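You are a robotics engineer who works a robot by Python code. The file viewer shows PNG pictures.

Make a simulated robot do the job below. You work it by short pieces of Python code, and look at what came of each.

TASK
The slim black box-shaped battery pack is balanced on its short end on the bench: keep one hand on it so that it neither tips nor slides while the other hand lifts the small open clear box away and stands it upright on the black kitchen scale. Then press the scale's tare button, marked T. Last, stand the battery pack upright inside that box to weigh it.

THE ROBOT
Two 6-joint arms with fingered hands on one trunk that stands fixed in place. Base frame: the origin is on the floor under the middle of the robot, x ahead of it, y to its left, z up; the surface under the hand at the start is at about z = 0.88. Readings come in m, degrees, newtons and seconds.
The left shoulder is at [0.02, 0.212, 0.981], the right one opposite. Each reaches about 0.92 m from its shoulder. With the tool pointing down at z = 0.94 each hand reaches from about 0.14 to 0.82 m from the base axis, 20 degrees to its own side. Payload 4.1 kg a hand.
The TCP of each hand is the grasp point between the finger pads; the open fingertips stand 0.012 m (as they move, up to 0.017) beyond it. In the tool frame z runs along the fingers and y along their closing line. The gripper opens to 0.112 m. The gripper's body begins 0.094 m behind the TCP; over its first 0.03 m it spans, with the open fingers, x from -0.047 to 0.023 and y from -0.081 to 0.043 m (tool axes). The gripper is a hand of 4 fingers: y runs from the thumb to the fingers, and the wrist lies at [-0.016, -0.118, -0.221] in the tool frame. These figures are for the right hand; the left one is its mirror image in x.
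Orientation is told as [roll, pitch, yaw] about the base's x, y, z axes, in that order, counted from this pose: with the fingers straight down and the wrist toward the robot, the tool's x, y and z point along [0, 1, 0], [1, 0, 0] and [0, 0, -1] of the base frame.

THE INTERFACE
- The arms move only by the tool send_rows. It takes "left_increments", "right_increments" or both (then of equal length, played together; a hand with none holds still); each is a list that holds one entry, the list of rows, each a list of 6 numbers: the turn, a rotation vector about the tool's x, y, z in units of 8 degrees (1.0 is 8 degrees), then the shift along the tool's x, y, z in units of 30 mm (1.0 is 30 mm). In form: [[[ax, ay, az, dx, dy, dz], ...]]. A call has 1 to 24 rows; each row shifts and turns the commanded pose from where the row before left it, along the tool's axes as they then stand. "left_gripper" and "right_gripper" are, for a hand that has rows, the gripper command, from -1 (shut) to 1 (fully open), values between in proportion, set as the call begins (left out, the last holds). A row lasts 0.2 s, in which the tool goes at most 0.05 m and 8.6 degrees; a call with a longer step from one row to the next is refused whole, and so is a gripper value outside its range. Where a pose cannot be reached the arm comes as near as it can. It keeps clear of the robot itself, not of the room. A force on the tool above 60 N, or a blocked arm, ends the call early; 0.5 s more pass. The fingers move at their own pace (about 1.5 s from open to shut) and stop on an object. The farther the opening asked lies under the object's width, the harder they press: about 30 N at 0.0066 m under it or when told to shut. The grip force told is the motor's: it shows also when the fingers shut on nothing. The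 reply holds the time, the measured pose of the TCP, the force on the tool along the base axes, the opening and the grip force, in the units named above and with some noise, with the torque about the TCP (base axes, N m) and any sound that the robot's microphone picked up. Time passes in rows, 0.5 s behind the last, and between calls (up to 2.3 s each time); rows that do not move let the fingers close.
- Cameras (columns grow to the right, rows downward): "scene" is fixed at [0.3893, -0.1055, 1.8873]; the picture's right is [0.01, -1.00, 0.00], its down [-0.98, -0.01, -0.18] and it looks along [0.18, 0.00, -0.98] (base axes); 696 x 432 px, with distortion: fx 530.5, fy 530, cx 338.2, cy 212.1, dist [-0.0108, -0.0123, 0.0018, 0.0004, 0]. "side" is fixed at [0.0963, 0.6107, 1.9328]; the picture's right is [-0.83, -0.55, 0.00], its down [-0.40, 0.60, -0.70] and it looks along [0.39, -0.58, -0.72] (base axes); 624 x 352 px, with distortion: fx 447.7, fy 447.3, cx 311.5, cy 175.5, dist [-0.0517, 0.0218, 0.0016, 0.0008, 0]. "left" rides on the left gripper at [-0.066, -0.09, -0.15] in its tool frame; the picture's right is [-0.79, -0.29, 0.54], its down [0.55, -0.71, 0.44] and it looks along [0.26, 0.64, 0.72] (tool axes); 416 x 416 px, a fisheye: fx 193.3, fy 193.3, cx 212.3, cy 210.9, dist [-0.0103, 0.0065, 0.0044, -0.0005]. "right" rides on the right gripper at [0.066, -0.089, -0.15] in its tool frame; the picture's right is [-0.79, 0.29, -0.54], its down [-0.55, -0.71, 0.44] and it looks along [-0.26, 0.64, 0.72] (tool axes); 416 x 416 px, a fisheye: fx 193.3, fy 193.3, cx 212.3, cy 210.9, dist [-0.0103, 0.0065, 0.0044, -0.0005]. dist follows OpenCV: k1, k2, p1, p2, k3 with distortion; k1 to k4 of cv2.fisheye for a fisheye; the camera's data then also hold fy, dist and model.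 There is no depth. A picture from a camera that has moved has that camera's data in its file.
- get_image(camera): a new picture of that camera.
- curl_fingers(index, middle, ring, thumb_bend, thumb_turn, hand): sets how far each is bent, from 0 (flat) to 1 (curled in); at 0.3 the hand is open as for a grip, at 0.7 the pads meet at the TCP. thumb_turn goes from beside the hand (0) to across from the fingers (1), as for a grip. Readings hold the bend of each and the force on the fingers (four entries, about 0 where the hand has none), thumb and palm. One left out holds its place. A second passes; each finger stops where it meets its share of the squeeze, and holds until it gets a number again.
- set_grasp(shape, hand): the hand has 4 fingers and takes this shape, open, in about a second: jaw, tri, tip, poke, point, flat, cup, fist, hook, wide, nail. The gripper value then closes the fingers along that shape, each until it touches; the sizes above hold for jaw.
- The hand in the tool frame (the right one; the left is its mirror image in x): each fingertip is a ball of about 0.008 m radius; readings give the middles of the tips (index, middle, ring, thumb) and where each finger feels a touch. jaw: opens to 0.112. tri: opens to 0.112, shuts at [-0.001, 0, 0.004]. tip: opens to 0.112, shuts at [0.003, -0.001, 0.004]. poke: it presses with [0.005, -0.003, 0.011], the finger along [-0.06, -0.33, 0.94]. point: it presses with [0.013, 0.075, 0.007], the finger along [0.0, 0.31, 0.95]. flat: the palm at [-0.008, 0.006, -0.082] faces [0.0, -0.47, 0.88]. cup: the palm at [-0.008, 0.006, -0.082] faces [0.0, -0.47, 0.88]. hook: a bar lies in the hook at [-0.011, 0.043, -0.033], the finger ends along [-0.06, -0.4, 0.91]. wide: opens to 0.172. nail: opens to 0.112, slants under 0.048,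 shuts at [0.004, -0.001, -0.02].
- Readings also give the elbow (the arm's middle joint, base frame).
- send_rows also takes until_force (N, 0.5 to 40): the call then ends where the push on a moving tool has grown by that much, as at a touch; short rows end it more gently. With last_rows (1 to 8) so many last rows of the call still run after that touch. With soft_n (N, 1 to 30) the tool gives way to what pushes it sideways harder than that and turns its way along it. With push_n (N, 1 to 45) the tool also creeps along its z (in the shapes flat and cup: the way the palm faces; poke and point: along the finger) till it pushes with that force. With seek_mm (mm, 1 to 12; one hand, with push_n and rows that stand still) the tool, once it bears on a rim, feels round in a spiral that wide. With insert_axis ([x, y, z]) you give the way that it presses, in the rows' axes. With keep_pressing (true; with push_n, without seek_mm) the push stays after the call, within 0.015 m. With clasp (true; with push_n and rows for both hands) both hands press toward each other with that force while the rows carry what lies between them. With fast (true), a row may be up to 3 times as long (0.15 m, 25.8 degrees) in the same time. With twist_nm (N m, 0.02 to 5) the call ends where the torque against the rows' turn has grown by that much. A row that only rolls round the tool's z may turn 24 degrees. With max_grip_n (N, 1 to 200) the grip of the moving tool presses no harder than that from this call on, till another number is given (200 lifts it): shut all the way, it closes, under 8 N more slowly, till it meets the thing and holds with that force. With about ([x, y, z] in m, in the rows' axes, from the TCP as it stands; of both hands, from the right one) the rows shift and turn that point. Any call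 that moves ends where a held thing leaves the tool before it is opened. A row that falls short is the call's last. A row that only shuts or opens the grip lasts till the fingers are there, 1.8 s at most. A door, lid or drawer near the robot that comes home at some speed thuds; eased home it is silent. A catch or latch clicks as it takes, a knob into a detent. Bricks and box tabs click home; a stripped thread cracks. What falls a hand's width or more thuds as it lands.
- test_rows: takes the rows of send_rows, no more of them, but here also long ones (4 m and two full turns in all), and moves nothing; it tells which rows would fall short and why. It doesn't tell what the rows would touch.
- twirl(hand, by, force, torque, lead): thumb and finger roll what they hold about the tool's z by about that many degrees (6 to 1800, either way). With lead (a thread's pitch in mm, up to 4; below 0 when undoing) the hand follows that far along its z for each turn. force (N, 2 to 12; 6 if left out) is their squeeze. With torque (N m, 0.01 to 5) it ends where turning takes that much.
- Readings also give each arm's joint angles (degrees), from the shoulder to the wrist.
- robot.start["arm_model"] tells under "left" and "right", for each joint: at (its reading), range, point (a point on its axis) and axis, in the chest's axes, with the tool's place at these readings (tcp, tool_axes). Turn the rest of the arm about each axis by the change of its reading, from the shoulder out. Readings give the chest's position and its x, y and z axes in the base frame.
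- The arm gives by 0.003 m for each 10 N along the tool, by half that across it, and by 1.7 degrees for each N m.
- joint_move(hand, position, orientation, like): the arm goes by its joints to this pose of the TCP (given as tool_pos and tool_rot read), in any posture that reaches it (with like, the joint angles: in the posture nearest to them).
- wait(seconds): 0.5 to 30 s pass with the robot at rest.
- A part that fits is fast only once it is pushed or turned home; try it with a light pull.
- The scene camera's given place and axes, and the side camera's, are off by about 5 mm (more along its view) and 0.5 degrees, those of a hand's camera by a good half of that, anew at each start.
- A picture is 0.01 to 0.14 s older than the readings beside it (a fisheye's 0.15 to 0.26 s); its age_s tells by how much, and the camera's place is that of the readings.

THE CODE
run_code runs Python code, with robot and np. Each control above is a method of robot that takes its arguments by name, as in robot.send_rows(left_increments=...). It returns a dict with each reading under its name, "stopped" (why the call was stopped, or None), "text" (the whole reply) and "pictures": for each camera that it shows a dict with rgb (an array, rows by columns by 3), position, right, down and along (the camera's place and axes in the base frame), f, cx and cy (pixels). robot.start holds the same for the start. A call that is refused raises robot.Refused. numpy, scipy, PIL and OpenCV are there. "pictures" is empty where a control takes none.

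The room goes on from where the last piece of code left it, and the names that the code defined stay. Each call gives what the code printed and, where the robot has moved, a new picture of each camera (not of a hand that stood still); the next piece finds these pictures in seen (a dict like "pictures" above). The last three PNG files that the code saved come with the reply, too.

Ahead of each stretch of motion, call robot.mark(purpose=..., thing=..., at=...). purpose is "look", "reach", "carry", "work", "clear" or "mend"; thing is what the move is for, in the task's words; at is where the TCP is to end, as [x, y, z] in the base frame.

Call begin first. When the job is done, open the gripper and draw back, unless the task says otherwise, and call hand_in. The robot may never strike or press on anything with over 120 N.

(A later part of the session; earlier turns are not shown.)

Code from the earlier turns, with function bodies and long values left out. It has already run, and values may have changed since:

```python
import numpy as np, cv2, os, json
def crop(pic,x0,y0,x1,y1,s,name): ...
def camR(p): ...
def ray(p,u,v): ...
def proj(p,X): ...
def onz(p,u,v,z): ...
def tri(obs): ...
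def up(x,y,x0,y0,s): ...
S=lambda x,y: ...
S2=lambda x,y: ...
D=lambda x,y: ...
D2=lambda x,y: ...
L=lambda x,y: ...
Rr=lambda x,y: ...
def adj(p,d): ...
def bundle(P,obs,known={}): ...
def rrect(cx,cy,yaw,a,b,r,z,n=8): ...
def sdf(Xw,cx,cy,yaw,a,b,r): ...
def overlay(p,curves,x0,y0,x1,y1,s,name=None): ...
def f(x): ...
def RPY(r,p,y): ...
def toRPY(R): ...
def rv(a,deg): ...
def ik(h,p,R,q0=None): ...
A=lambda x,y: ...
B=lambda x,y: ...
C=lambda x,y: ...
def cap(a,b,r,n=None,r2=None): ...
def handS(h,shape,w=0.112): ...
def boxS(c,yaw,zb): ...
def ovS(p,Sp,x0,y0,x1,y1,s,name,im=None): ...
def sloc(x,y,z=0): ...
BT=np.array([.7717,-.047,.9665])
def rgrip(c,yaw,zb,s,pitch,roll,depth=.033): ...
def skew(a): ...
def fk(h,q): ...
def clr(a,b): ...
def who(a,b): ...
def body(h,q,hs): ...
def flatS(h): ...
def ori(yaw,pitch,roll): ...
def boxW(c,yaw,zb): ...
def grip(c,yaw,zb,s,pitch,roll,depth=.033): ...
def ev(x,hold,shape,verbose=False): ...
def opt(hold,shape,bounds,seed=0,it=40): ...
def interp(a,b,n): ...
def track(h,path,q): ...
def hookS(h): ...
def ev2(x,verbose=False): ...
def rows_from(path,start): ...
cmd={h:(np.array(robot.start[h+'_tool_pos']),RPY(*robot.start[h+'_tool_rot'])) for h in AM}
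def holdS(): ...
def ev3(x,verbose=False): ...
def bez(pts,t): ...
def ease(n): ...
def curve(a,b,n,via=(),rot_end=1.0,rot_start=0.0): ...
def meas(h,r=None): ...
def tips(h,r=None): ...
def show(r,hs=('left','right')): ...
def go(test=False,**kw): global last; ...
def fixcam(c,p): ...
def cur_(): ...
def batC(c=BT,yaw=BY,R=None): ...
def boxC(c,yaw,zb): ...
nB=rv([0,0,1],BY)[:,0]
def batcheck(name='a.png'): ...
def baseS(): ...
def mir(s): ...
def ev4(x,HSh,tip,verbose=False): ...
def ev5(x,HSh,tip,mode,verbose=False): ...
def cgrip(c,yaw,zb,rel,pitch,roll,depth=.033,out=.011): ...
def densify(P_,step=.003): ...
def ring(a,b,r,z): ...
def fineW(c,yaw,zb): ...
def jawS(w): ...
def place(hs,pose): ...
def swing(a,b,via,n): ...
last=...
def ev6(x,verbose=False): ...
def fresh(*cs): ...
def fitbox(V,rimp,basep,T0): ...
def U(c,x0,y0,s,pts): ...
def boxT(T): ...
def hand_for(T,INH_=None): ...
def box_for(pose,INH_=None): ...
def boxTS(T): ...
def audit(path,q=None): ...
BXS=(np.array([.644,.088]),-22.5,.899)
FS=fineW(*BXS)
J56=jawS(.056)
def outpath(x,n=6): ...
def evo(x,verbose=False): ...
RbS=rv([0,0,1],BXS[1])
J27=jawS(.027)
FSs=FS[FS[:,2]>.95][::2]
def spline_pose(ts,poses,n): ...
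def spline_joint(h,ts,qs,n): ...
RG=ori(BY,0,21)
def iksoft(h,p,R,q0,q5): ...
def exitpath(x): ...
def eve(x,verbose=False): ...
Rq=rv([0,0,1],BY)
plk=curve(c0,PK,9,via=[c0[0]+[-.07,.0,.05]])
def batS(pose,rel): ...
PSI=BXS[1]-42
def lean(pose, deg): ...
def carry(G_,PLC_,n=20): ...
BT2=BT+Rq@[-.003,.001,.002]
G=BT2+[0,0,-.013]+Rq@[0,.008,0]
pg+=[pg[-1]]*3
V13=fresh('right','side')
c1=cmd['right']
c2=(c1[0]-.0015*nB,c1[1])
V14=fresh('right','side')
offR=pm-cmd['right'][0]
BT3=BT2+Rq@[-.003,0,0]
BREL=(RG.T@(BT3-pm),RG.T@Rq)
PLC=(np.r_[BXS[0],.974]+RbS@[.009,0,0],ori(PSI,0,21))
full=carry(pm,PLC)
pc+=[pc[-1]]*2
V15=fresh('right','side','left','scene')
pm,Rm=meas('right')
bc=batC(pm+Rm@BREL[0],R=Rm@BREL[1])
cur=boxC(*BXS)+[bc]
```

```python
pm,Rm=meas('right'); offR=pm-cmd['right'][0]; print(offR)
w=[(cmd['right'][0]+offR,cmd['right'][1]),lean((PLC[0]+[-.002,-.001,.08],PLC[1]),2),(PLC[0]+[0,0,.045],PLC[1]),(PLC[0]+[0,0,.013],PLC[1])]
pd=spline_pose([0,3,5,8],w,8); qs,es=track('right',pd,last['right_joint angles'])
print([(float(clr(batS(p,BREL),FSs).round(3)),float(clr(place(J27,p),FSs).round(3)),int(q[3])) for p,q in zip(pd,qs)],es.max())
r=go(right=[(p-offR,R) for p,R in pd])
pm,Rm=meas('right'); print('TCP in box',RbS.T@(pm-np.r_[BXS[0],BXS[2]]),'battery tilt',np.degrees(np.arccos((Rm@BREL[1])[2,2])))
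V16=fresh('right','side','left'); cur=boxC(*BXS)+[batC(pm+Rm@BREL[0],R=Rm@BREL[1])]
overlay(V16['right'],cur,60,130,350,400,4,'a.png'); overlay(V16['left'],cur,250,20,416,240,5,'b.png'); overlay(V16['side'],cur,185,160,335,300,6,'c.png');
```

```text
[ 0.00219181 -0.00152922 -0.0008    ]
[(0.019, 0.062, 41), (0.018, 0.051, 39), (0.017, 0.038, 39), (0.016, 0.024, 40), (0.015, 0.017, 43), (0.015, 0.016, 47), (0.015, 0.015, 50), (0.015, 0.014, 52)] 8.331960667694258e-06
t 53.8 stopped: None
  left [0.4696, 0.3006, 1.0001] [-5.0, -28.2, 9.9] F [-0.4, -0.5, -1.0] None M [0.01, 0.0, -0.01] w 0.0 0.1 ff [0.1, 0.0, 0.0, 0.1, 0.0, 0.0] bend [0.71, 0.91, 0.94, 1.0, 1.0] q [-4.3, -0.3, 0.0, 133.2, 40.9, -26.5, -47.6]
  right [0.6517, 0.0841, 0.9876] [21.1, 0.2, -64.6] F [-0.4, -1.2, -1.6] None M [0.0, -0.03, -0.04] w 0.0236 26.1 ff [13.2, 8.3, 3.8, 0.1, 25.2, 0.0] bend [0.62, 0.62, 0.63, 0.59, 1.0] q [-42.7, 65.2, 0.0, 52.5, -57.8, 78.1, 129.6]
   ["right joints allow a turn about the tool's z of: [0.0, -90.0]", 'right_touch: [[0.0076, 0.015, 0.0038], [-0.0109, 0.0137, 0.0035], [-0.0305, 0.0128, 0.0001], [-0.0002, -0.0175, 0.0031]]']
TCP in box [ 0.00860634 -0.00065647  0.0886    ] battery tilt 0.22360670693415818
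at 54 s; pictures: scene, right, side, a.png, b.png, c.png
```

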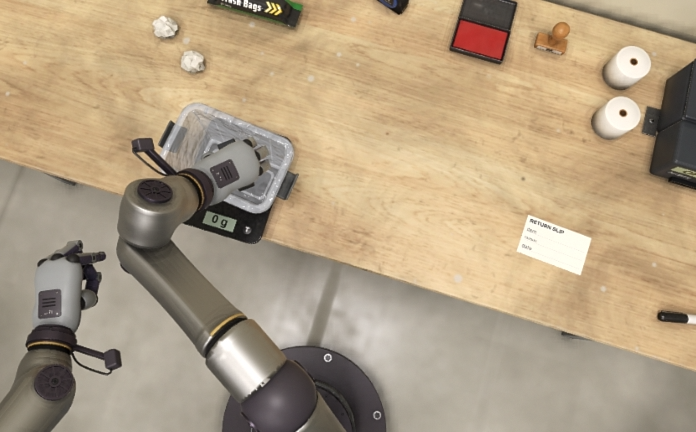

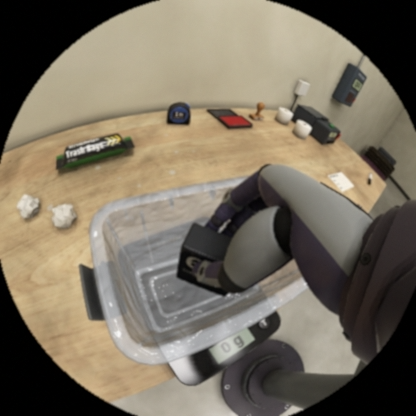

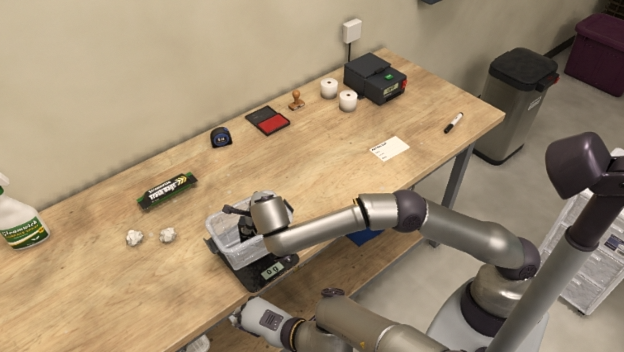

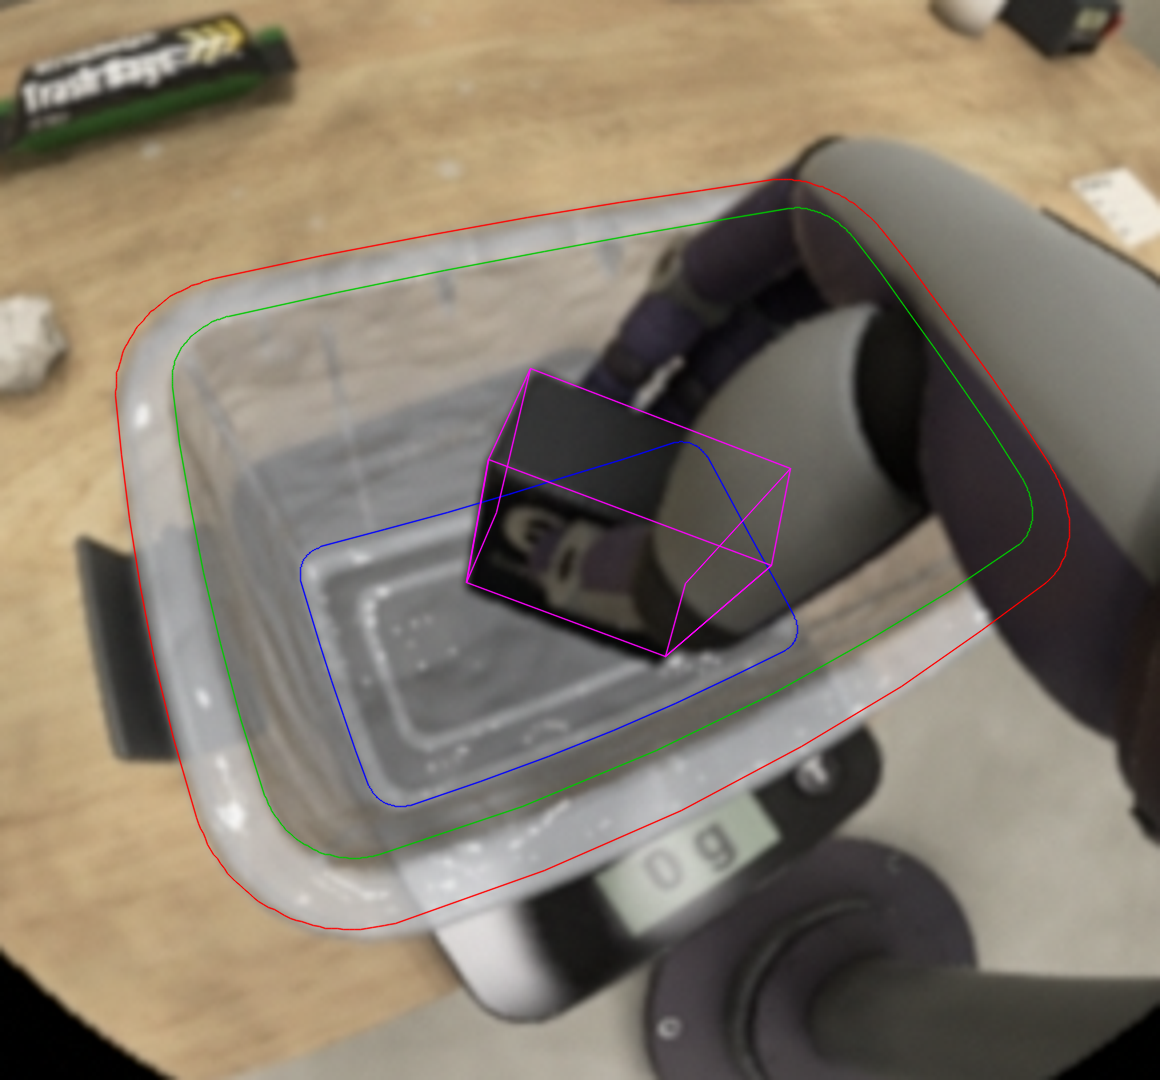

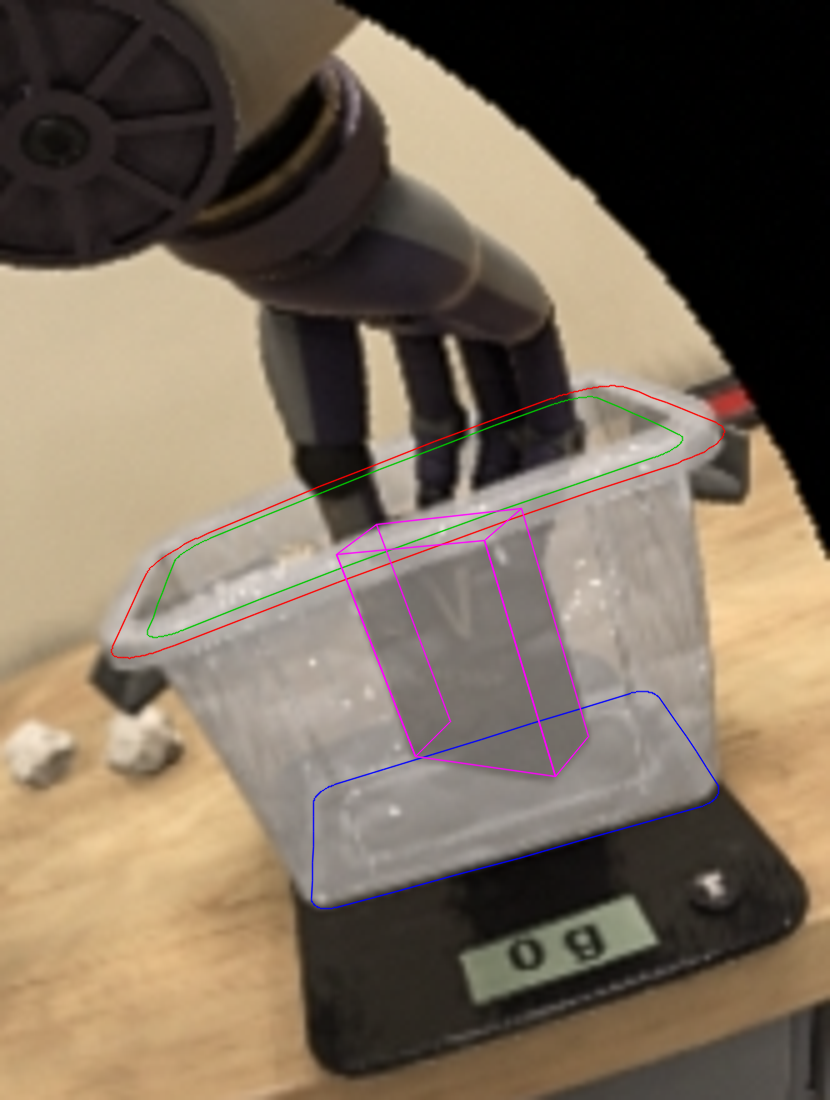

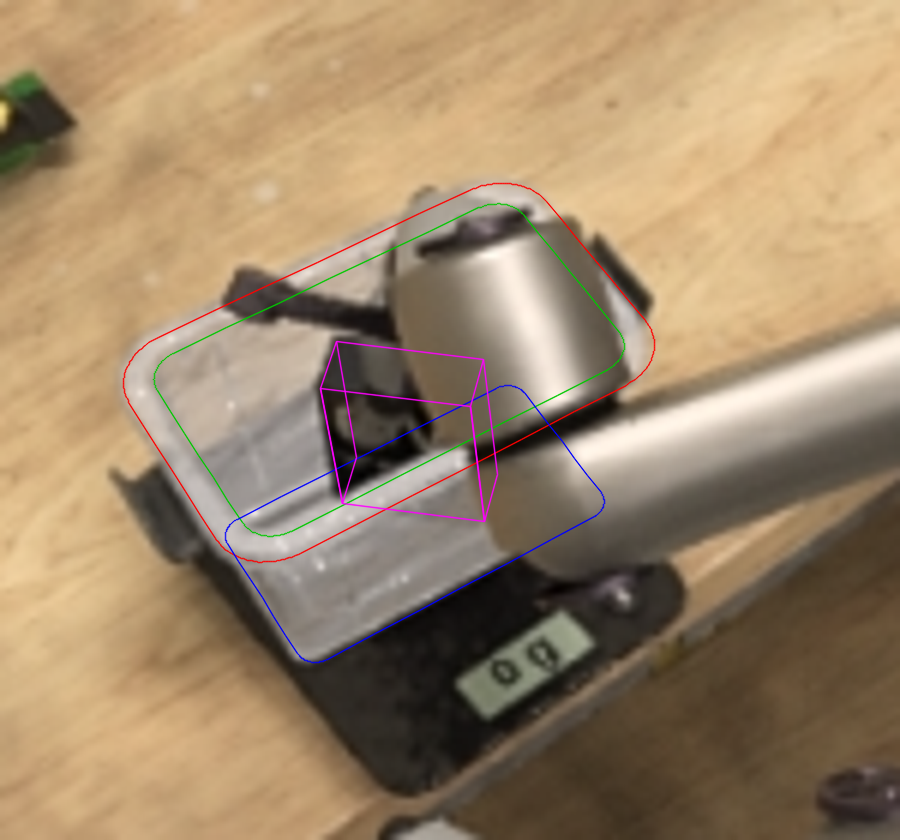

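```python
c1=cmd['right']; dz=np.cumsum([.003,.003]+[.0015]*10)
r=go(right=[(c1[0]-[0,0,d],c1[1]) for d in dz],until_force=2.5)
pm,Rm=meas('right'); cmd['right']=(pm-offR,c1[1]); print('TCP in box',RbS.T@(pm-np.r_[BXS[0],BXS[2]]))
V17=fresh('left'); cur=[batC(pm+Rm@BREL[0],R=Rm@BREL[1])]
overlay(V17['left'],cur,260,80,416,240,6,'b.png');
```

```text
t 55.8 stopped: stopped in row 8 (right hand): the force on the tool changed by as much as was asked; the commanded pose now lies on the row's line, as far along as the tool got
  left [0.4696, 0.3006, 1.0001] [-5.0, -28.2, 9.9] F [0.4, 0.2, 0.1] None M [-0.01, 0.02, 0.0] w 0.0 0.1 ff [0.0, 0.1, 0.0, 0.0, 0.1, 0.0] bend [0.71, 0.91, 0.94, 1.0, 1.0] q [-4.3, -0.3, 0.0, 133.2, 40.9, -26.5, -47.6]
  right [0.6524, 0.0851, 0.9773] [21.0, 0.1, -64.5] F [0.3, 0.4, -1.1] None M [-0.02, -0.05, 0.0] w 0.0236 26.4 ff [13.4, 8.1, 3.8, 0.0, 25.4, 0.0] bend [0.62, 0.62, 0.63, 0.59, 1.0] q [-42.3, 65.3, 0.0, 54.4, -58.3, 76.8, 131.2]
   ["right joints allow a turn about the tool's z of: [10.0, -90.0]", "stopped in row 8 (right hand): the force on the tool changed by as much as was asked; the commanded pose now lies on the row's line, as far along as the tool got", 'right_touch: [[0.0079, 0.0138, 0.0036], [-0.0119, 0.0142, 0.0041], [-0.0298, 0.0124, 0.0003], [-0.0008, -0.018, 0.0029]]']
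TCP in box [0.00887037 0.00053529 0.0783    ]
at 56 s; pictures: scene, right, side, b.png
```

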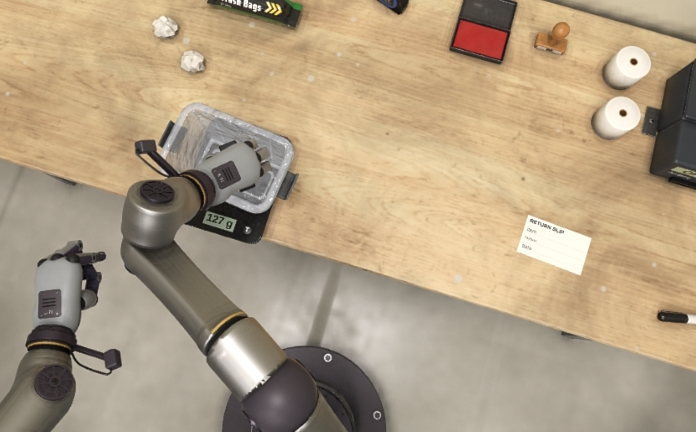

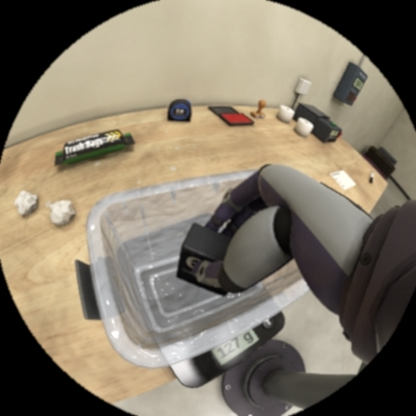

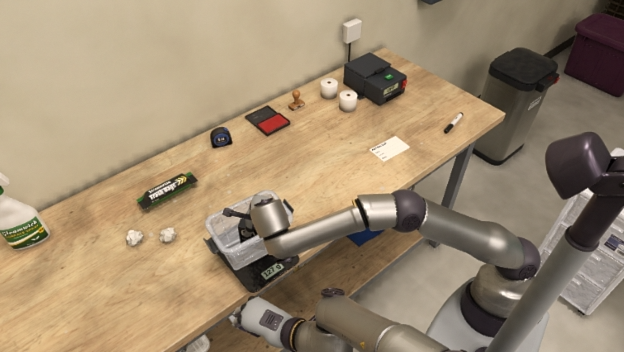

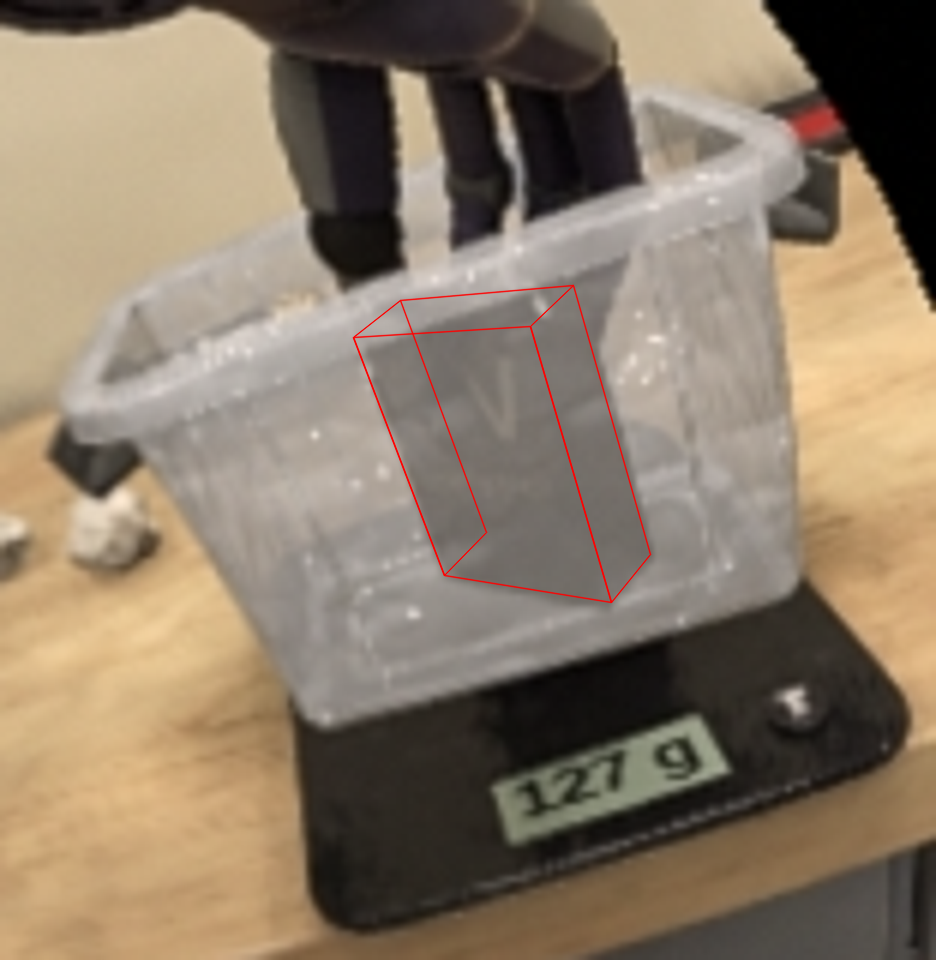

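```python
c1=cmd['right']; c2=(c1[0]-[0,0,.0005],c1[1])
print(who(place(jawS(.045),meas('right')),FS))
robot.mark(purpose='clear',thing='battery pack',at=meas('right')[0].round(3).tolist())
r=go(right=[c2]*4,right_gripper=-0.19); print(r['right_fingertips'])
V18=fresh('left','right'); BP=(pm+Rm@BREL[0],Rm@BREL[1]); cur=[batC(BP[0],R=BP[1])]
overlay(V18['left'],cur,260,80,416,240,6,'b.png'); overlay(V18['right'],cur,130,160,300,380,5,'a.png');
```

```text
(np.float64(0.006), array([0.674, 0.062, 0.977, 0.008]), array([0.689, 0.057, 0.977, 0.001]))
t 57.6 stopped: None
  left [0.4696, 0.3006, 1.0001] [-5.0, -28.2, 9.9] F [0.4, 0.0, -1.2] [0.07, 0.15, 0.1] M [0.0, 0.01, -0.01] w 0.0 0.0 ff [0.0, 0.0, 0.0, 0.0, 0.1, 0.0] bend [0.71, 0.91, 0.94, 1.0, 1.0] q [-4.3, -0.3, 0.0, 133.2, 40.9, -26.5, -47.6]
  right [0.6533, 0.0842, 0.9765] [21.0, 0.1, -64.5] F [-0.4, 0.7, -0.6] [0.15, 0.0, 0.26] M [0.02, -0.01, 0.02] w 0.0454 0.0 ff [0.1, 0.0, 0.1, 0.0, 0.1, 0.0] bend [0.54, 0.54, 0.54, 0.53, 1.0] q [-42.3, 65.3, 0.0, 54.5, -58.3, 76.7, 131.3]
   ["right joints allow a turn about the tool's z of: [10.0, -100.0]"]
[[0.0081, 0.0306, 0.0042], [-0.0111, 0.0303, 0.0033], [-0.0316, 0.0311, 0.0012], [0.0, -0.0321, 0.0023]]
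at 58 s; pictures: scene, right, side, b.png, a.png
```

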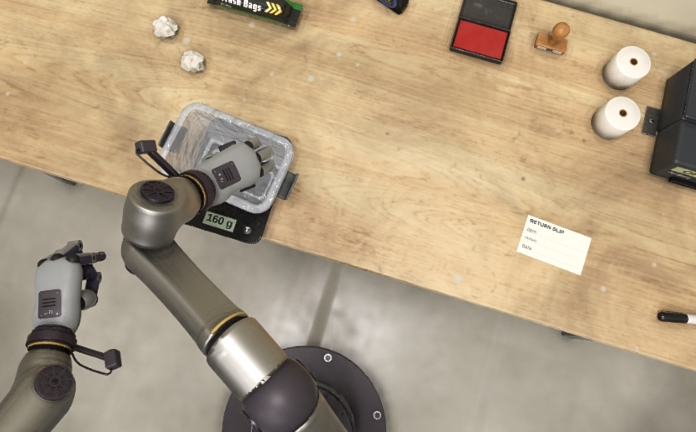

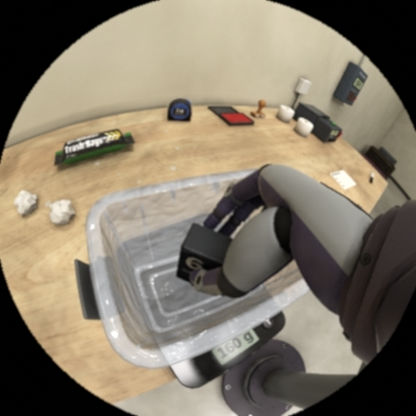

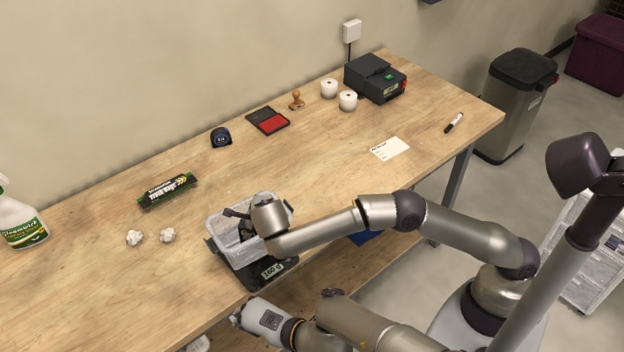

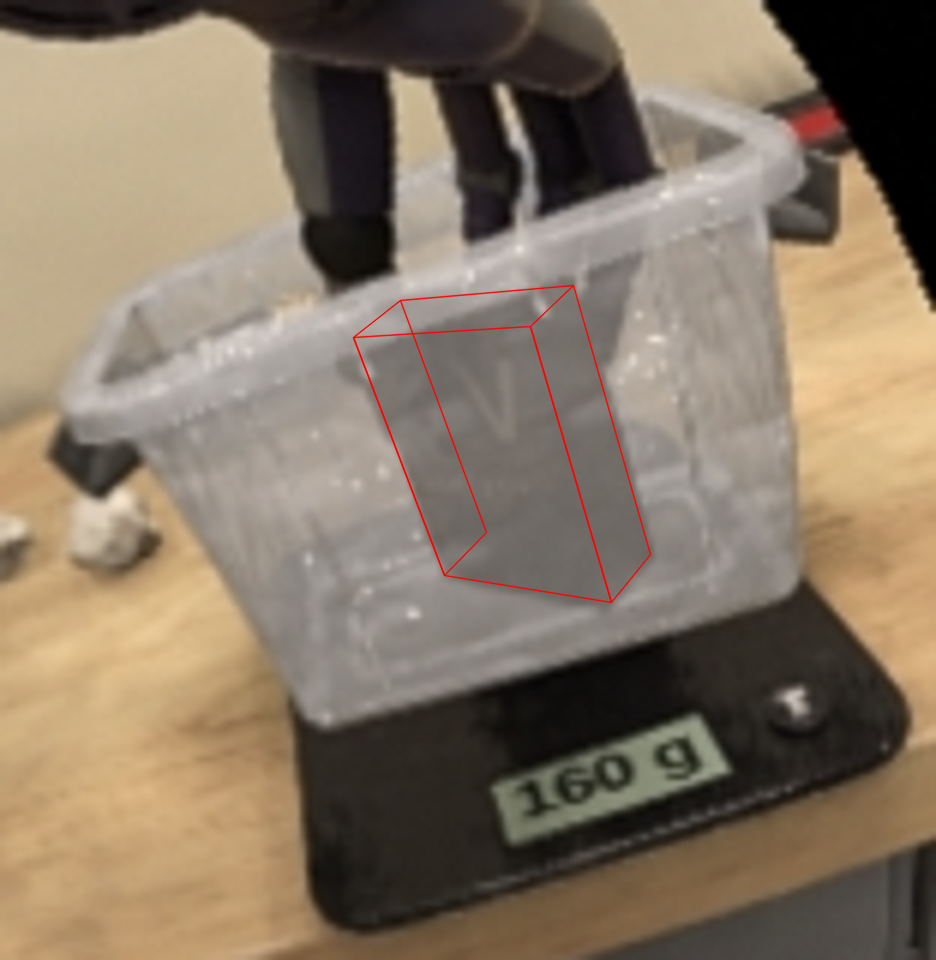

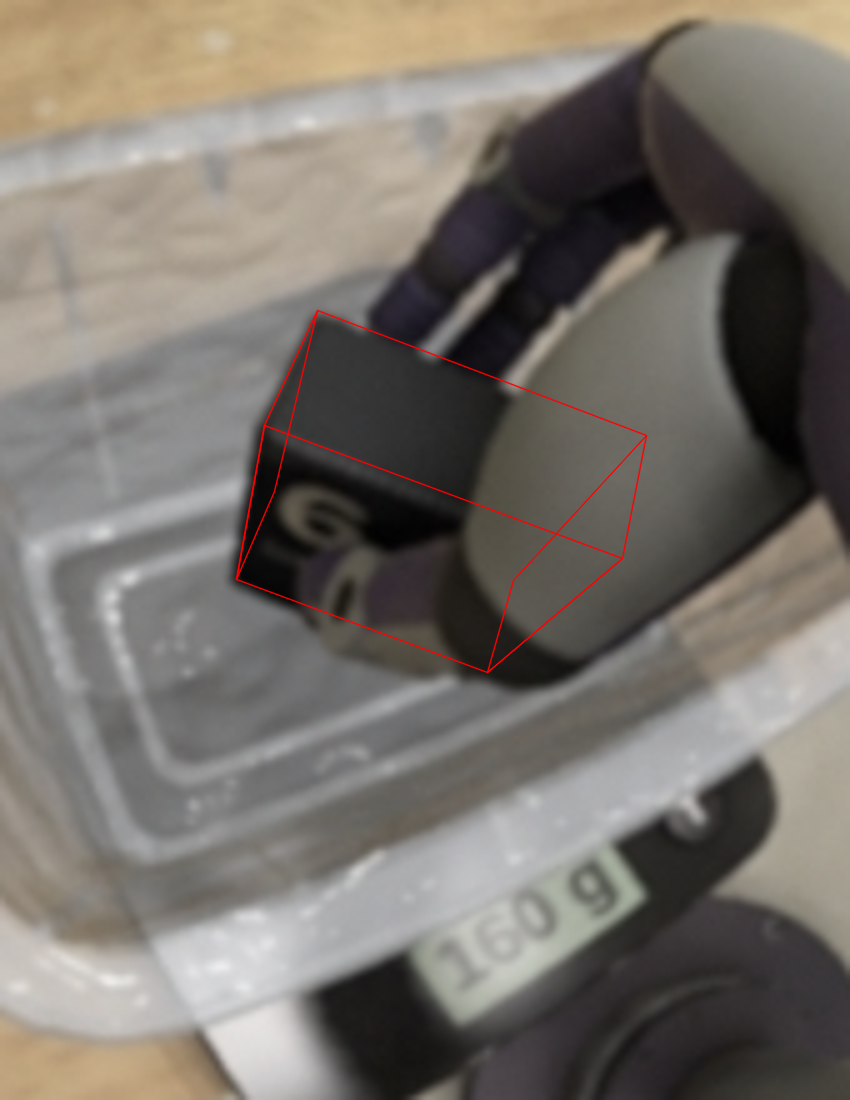

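```python
c1=cmd['right']; J45=jawS(.046); BSs=batS(meas('right'),BREL)
U1=lean((c1[0]+[-.004,-.002,.082],c1[1]),2.5)
p1=curve(c1,U1,5,via=[c1[0]+[0,0,.045]],rot_start=.4)
END=(np.array([.50,-.20,1.12]),ori(-15,0,5))
p2=curve(U1,END,11,via=[U1[0]+[-.03,-.02,.05]])
qs,es=track('right',p1+p2,last['right_joint angles']); JO=jawS(.112)
print([(float(clr(place(J45 if i<5 else JO,(p+offR,R)),FSs).round(3)),float(clr(place(J45,(p+offR,R)),BSs).round(3)),int(q[3]),int(q[5])) for i,((p,R),q) in enumerate(zip(p1+p2,qs))],es.max())
go(test=True,right=p1+p2)
robot.mark(purpose='clear',thing='battery pack',at=END[0].round(3).tolist())
r=go(right=p1)
if not r['stopped']: r=go(right=p2,right_gripper=1)
V19=fresh('left','scene','side'); cur=[batC(BP[0],R=BP[1])]
overlay(V19['left'],cur,260,80,416,240,6,'a.png'); overlay(V19['scene'],[],150,90,330,255,6,'b.png'); overlay(V19['side'],[],185,170,335,300,7,'c.png');
```

```text
[(0.007, 0.009, 52, 78), (0.009, 0.012, 47, 81), (0.016, 0.026, 44, 82), (0.031, 0.042, 42, 83), (0.039, 0.05, 41, 84), (0.031, 0.055, 44, 83), (0.035, 0.063, 49, 80), (0.042, 0.074, 56, 77), (0.053, 0.083, 65, 73), (0.065, 0.099, 74, 68), (0.075, 0.125, 83, 64), (0.099, 0.163, 91, 60), (0.125, 0.202, 97, 56), (0.154, 0.239, 101, 53), (0.18, 0.27, 103, 52), (0.196, 0.289, 104, 51)] 1.7570310781158217e-05
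every row is in reach
right fingertips at the last pose, as now bent (base frame): [[0.532, -0.2, 1.115], [0.527, -0.219, 1.113], [0.523, -0.239, 1.114], [0.47, -0.193, 1.115]]
t 59.0 stopped: None
  left [0.4696, 0.3005, 1.0001] [-5.0, -28.2, 9.9] F [-0.1, 0.7, 0.6] None M [0.0, 0.03, 0.02] w 0.0 0.1 ff [0.0, 0.0, 0.0, 0.0, 0.0, 0.0] bend [0.71, 0.91, 0.94, 1.0, 1.0] q [-4.3, -0.3, 0.0, 133.2, 40.9, -26.5, -47.6]
  right [0.6493, 0.0823, 1.0585] [23.5, 0.0, -64.6] F [0.3, 0.2, 0.2] None M [-0.01, 0.01, -0.02] w 0.0454 0.0 ff [0.1, 0.1, 0.0, 0.0, 0.0, 0.0] bend [0.54, 0.54, 0.54, 0.53, 1.0] q [-44.6, 64.5, 0.0, 41.5, -56.9, 84.3, 122.2]
   ["right joints allow a turn about the tool's z of: [0.0, -100.0]"]
Traceback (most recent call last):
  File "code66", line 12, in <module>
    if not r['stopped']: r=go(right=p2,right_gripper=1)
                           ~~^^^^^^^^^^^^^^^^^^^^^^^^^^
  File "code18", line 28, in go
    r=robot.send_rows(**args,**kw); last=r
Refused: row 8 steps farther than a row can; nothing moved
at 59 s; pictures: scene, right, side
```

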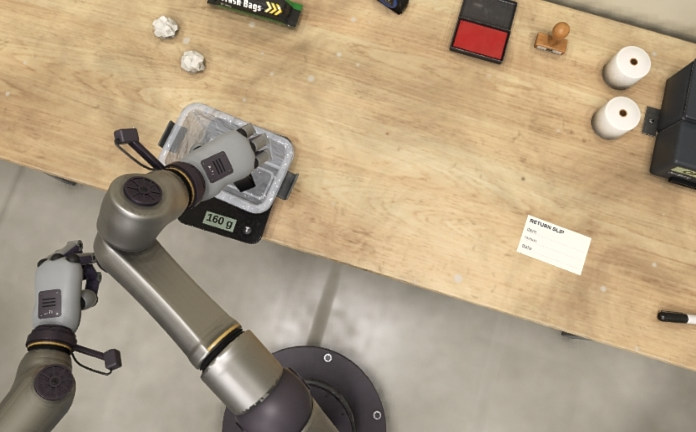

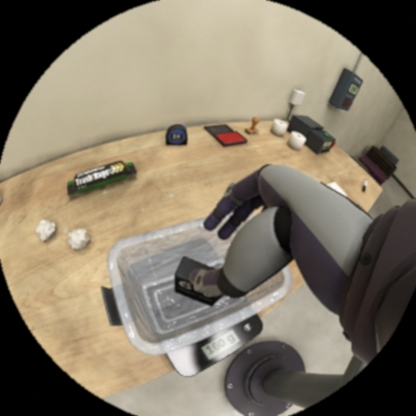

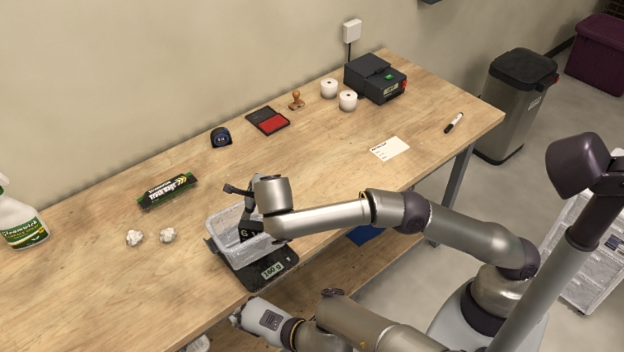

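```python
p2=curve(cmd['right'],END,13,via=[U1[0]+[-.03,-.02,.05]])
rw=np.array(rows_from(p2,cmd['right'])); print(np.linalg.norm(rw[:,3:],axis=1).max()*.03,np.linalg.norm(rw[:,:3],axis=1).max()*8)
robot.mark(purpose='clear',thing='battery pack',at=END[0].round(3).tolist())
r=go(right=p2,right_gripper=1)
V19=fresh('left','scene','side'); cur=[batC(BP[0],R=BP[1])]
overlay(V19['left'],cur,260,80,416,240,6,'a.png'); overlay(V19['scene'],[],150,90,330,255,6,'b.png'); overlay(V19['side'],[],185,170,335,300,7,'c.png');
```

```text
0.04280330060130382 5.771231253541077
t 62.3 stopped: None
  left [0.4696, 0.3005, 1.0001] [-5.0, -28.2, 9.9] F [-0.1, -0.1, 0.2] None M [0.01, -0.01, 0.01] w 0.0 0.0 ff [0.0, 0.1, 0.0, 0.1, 0.1, 0.1] bend [0.71, 0.91, 0.94, 1.0, 1.0] q [-4.3, -0.3, 0.0, 133.2, 40.9, -26.5, -47.6]
  right [0.5018, -0.2025, 1.1177] [5.2, -0.1, -15.3] F [-0.4, -0.1, -0.4] None M [0.01, 0.03, 0.01] w 0.1077 0.0 ff [0.1, 0.0, 0.0, 0.1, 0.1, 0.0] bend [0.3, 0.3, 0.3, 0.33, 0.97] q [-25.7, 7.8, 0.0, 104.9, -48.6, 50.8, 62.3]
   ["right joints allow a turn about the tool's z of: [90.0, -120.0]"]
at 62 s; pictures: scene, right, side, a.png, b.png, c.png
```

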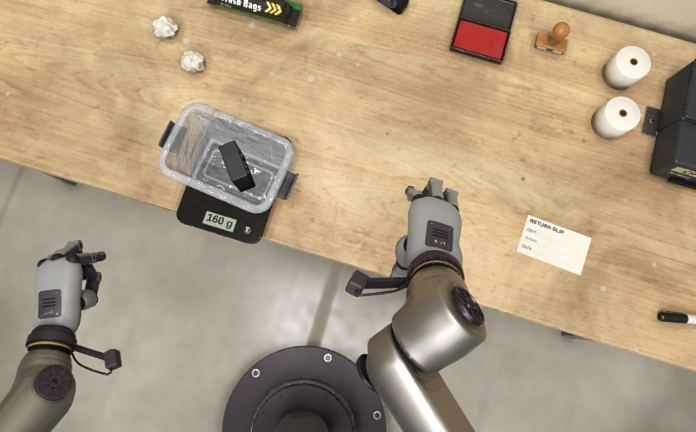

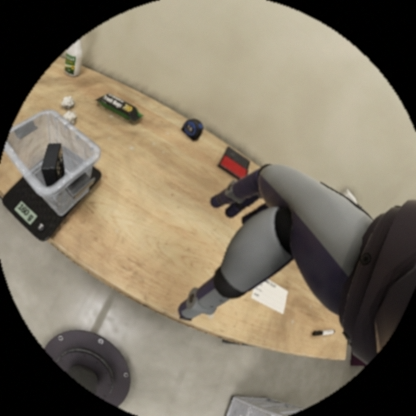

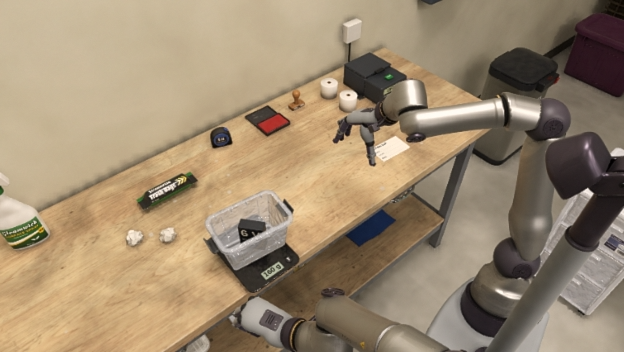

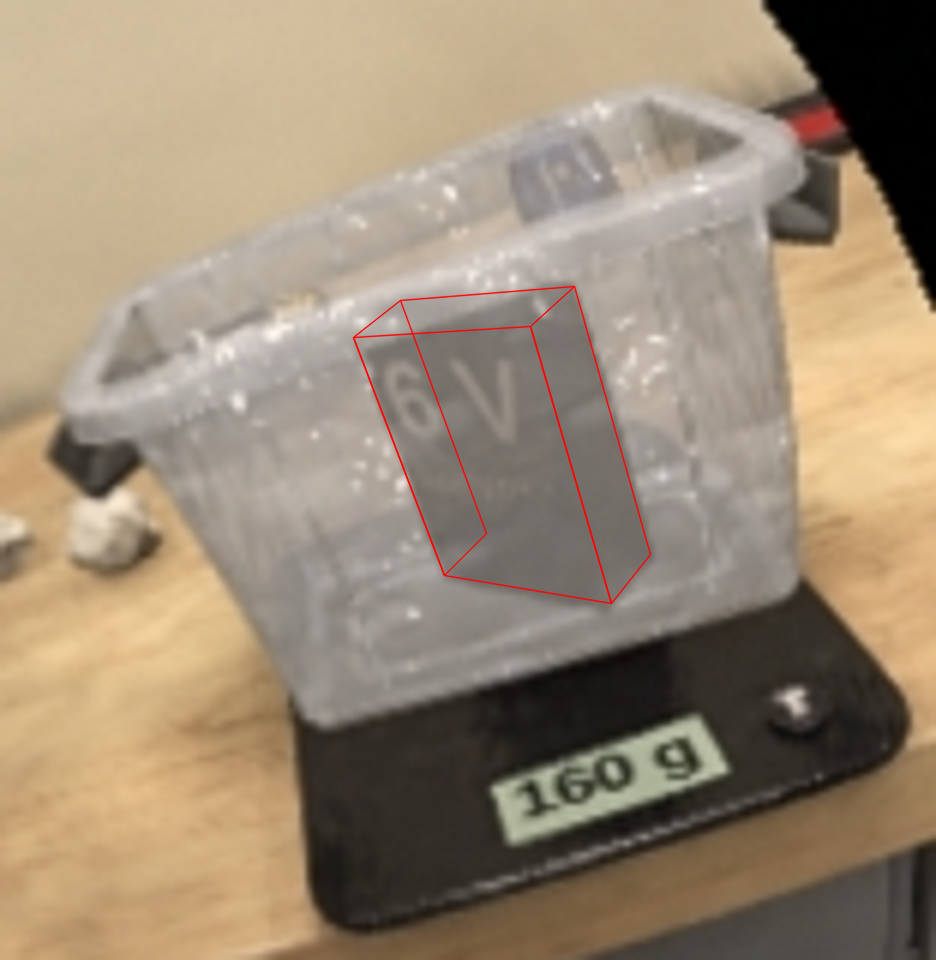

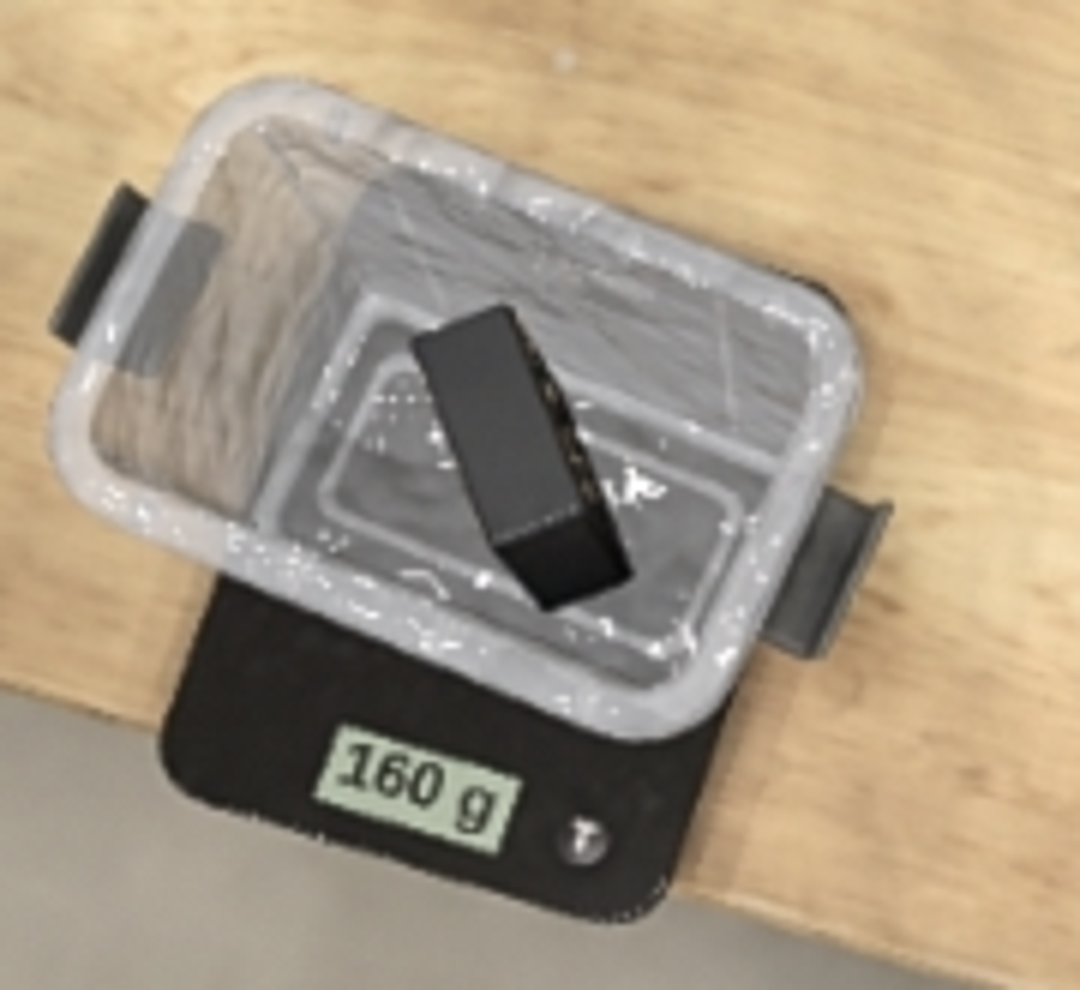

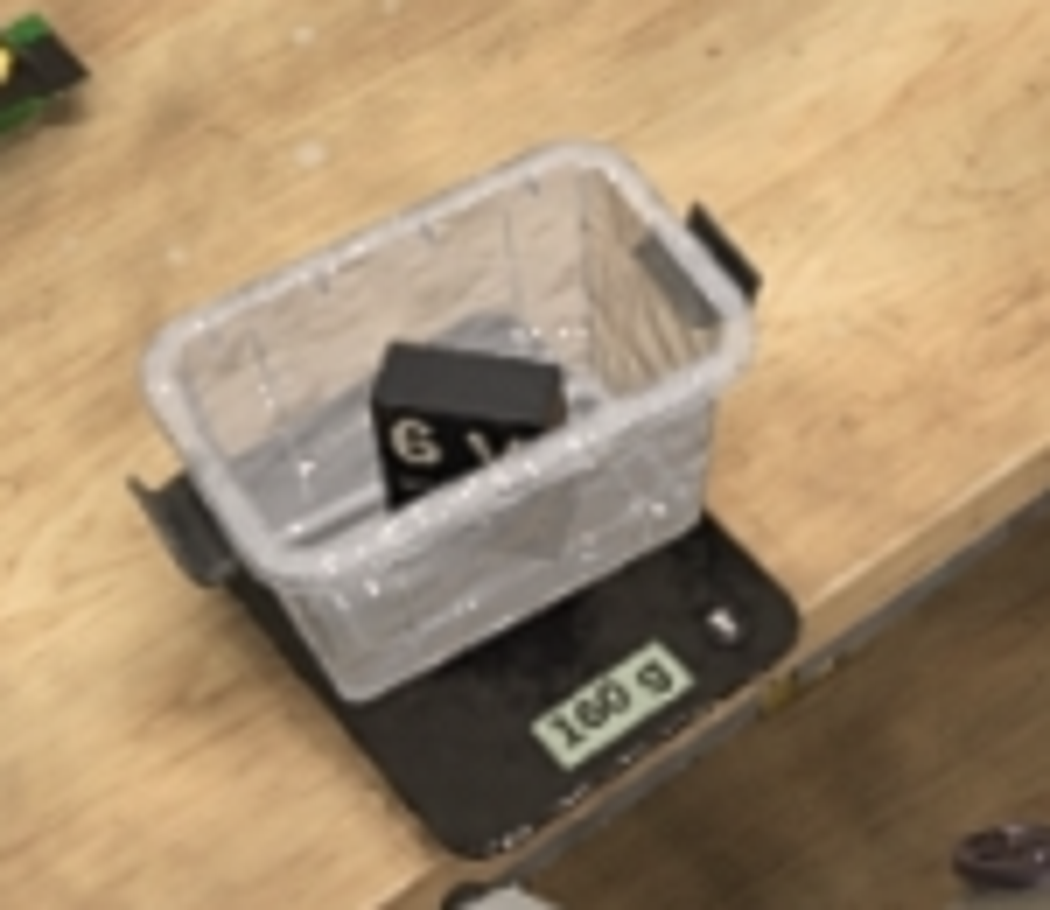

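```python
robot.mark(purpose='clear',thing='left hand, opened at the end',at=meas('left')[0].round(3).tolist())
r=robot.set_grasp(shape='jaw',hand='left'); last=r; show(r)
```

```text
t 63.2 stopped: None
  left [0.4697, 0.3006, 1.0] [-5.0, -28.2, 9.9] F [0.4, 0.0, 0.5] None M [-0.01, -0.01, -0.03] w 0.1039 0.0 ff [0.0, 0.1, 0.1, 0.0, 0.0, 0.0] bend [0.31, 0.32, 0.38, 0.34, 0.98] q [-4.3, -0.3, 0.0, 133.2, 40.8, -26.5, -47.6]
  right [0.5014, -0.2024, 1.1173] [5.2, 0.0, -15.3] F [0.0, 0.0, -0.6] None M [0.03, 0.0, -0.05] w 0.1077 0.1 ff [0.1, 0.1, 0.0, 0.1, 0.0, 0.0] bend [0.3, 0.3, 0.3, 0.33, 0.97] q [-25.7, 7.7, 0.0, 105.0, -48.7, 50.8, 62.4]
at 63 s; pictures: scene, left, side
```

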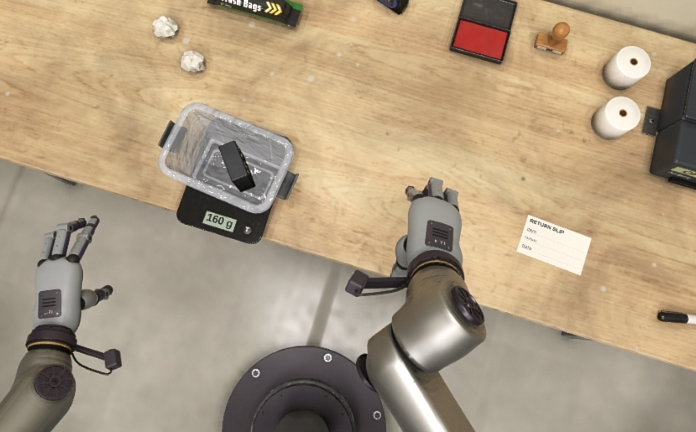

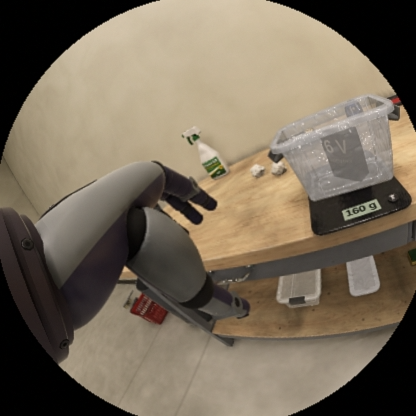

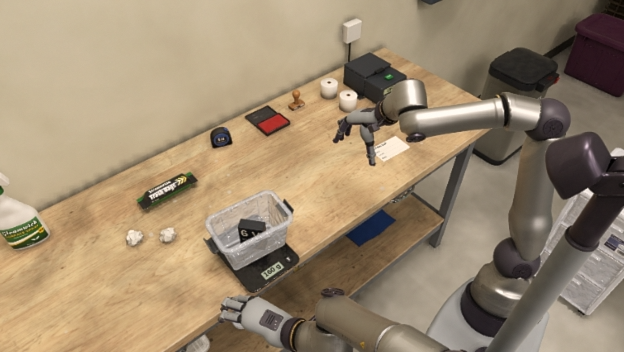

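Request:
hand_in()

```text
Handed in.
```

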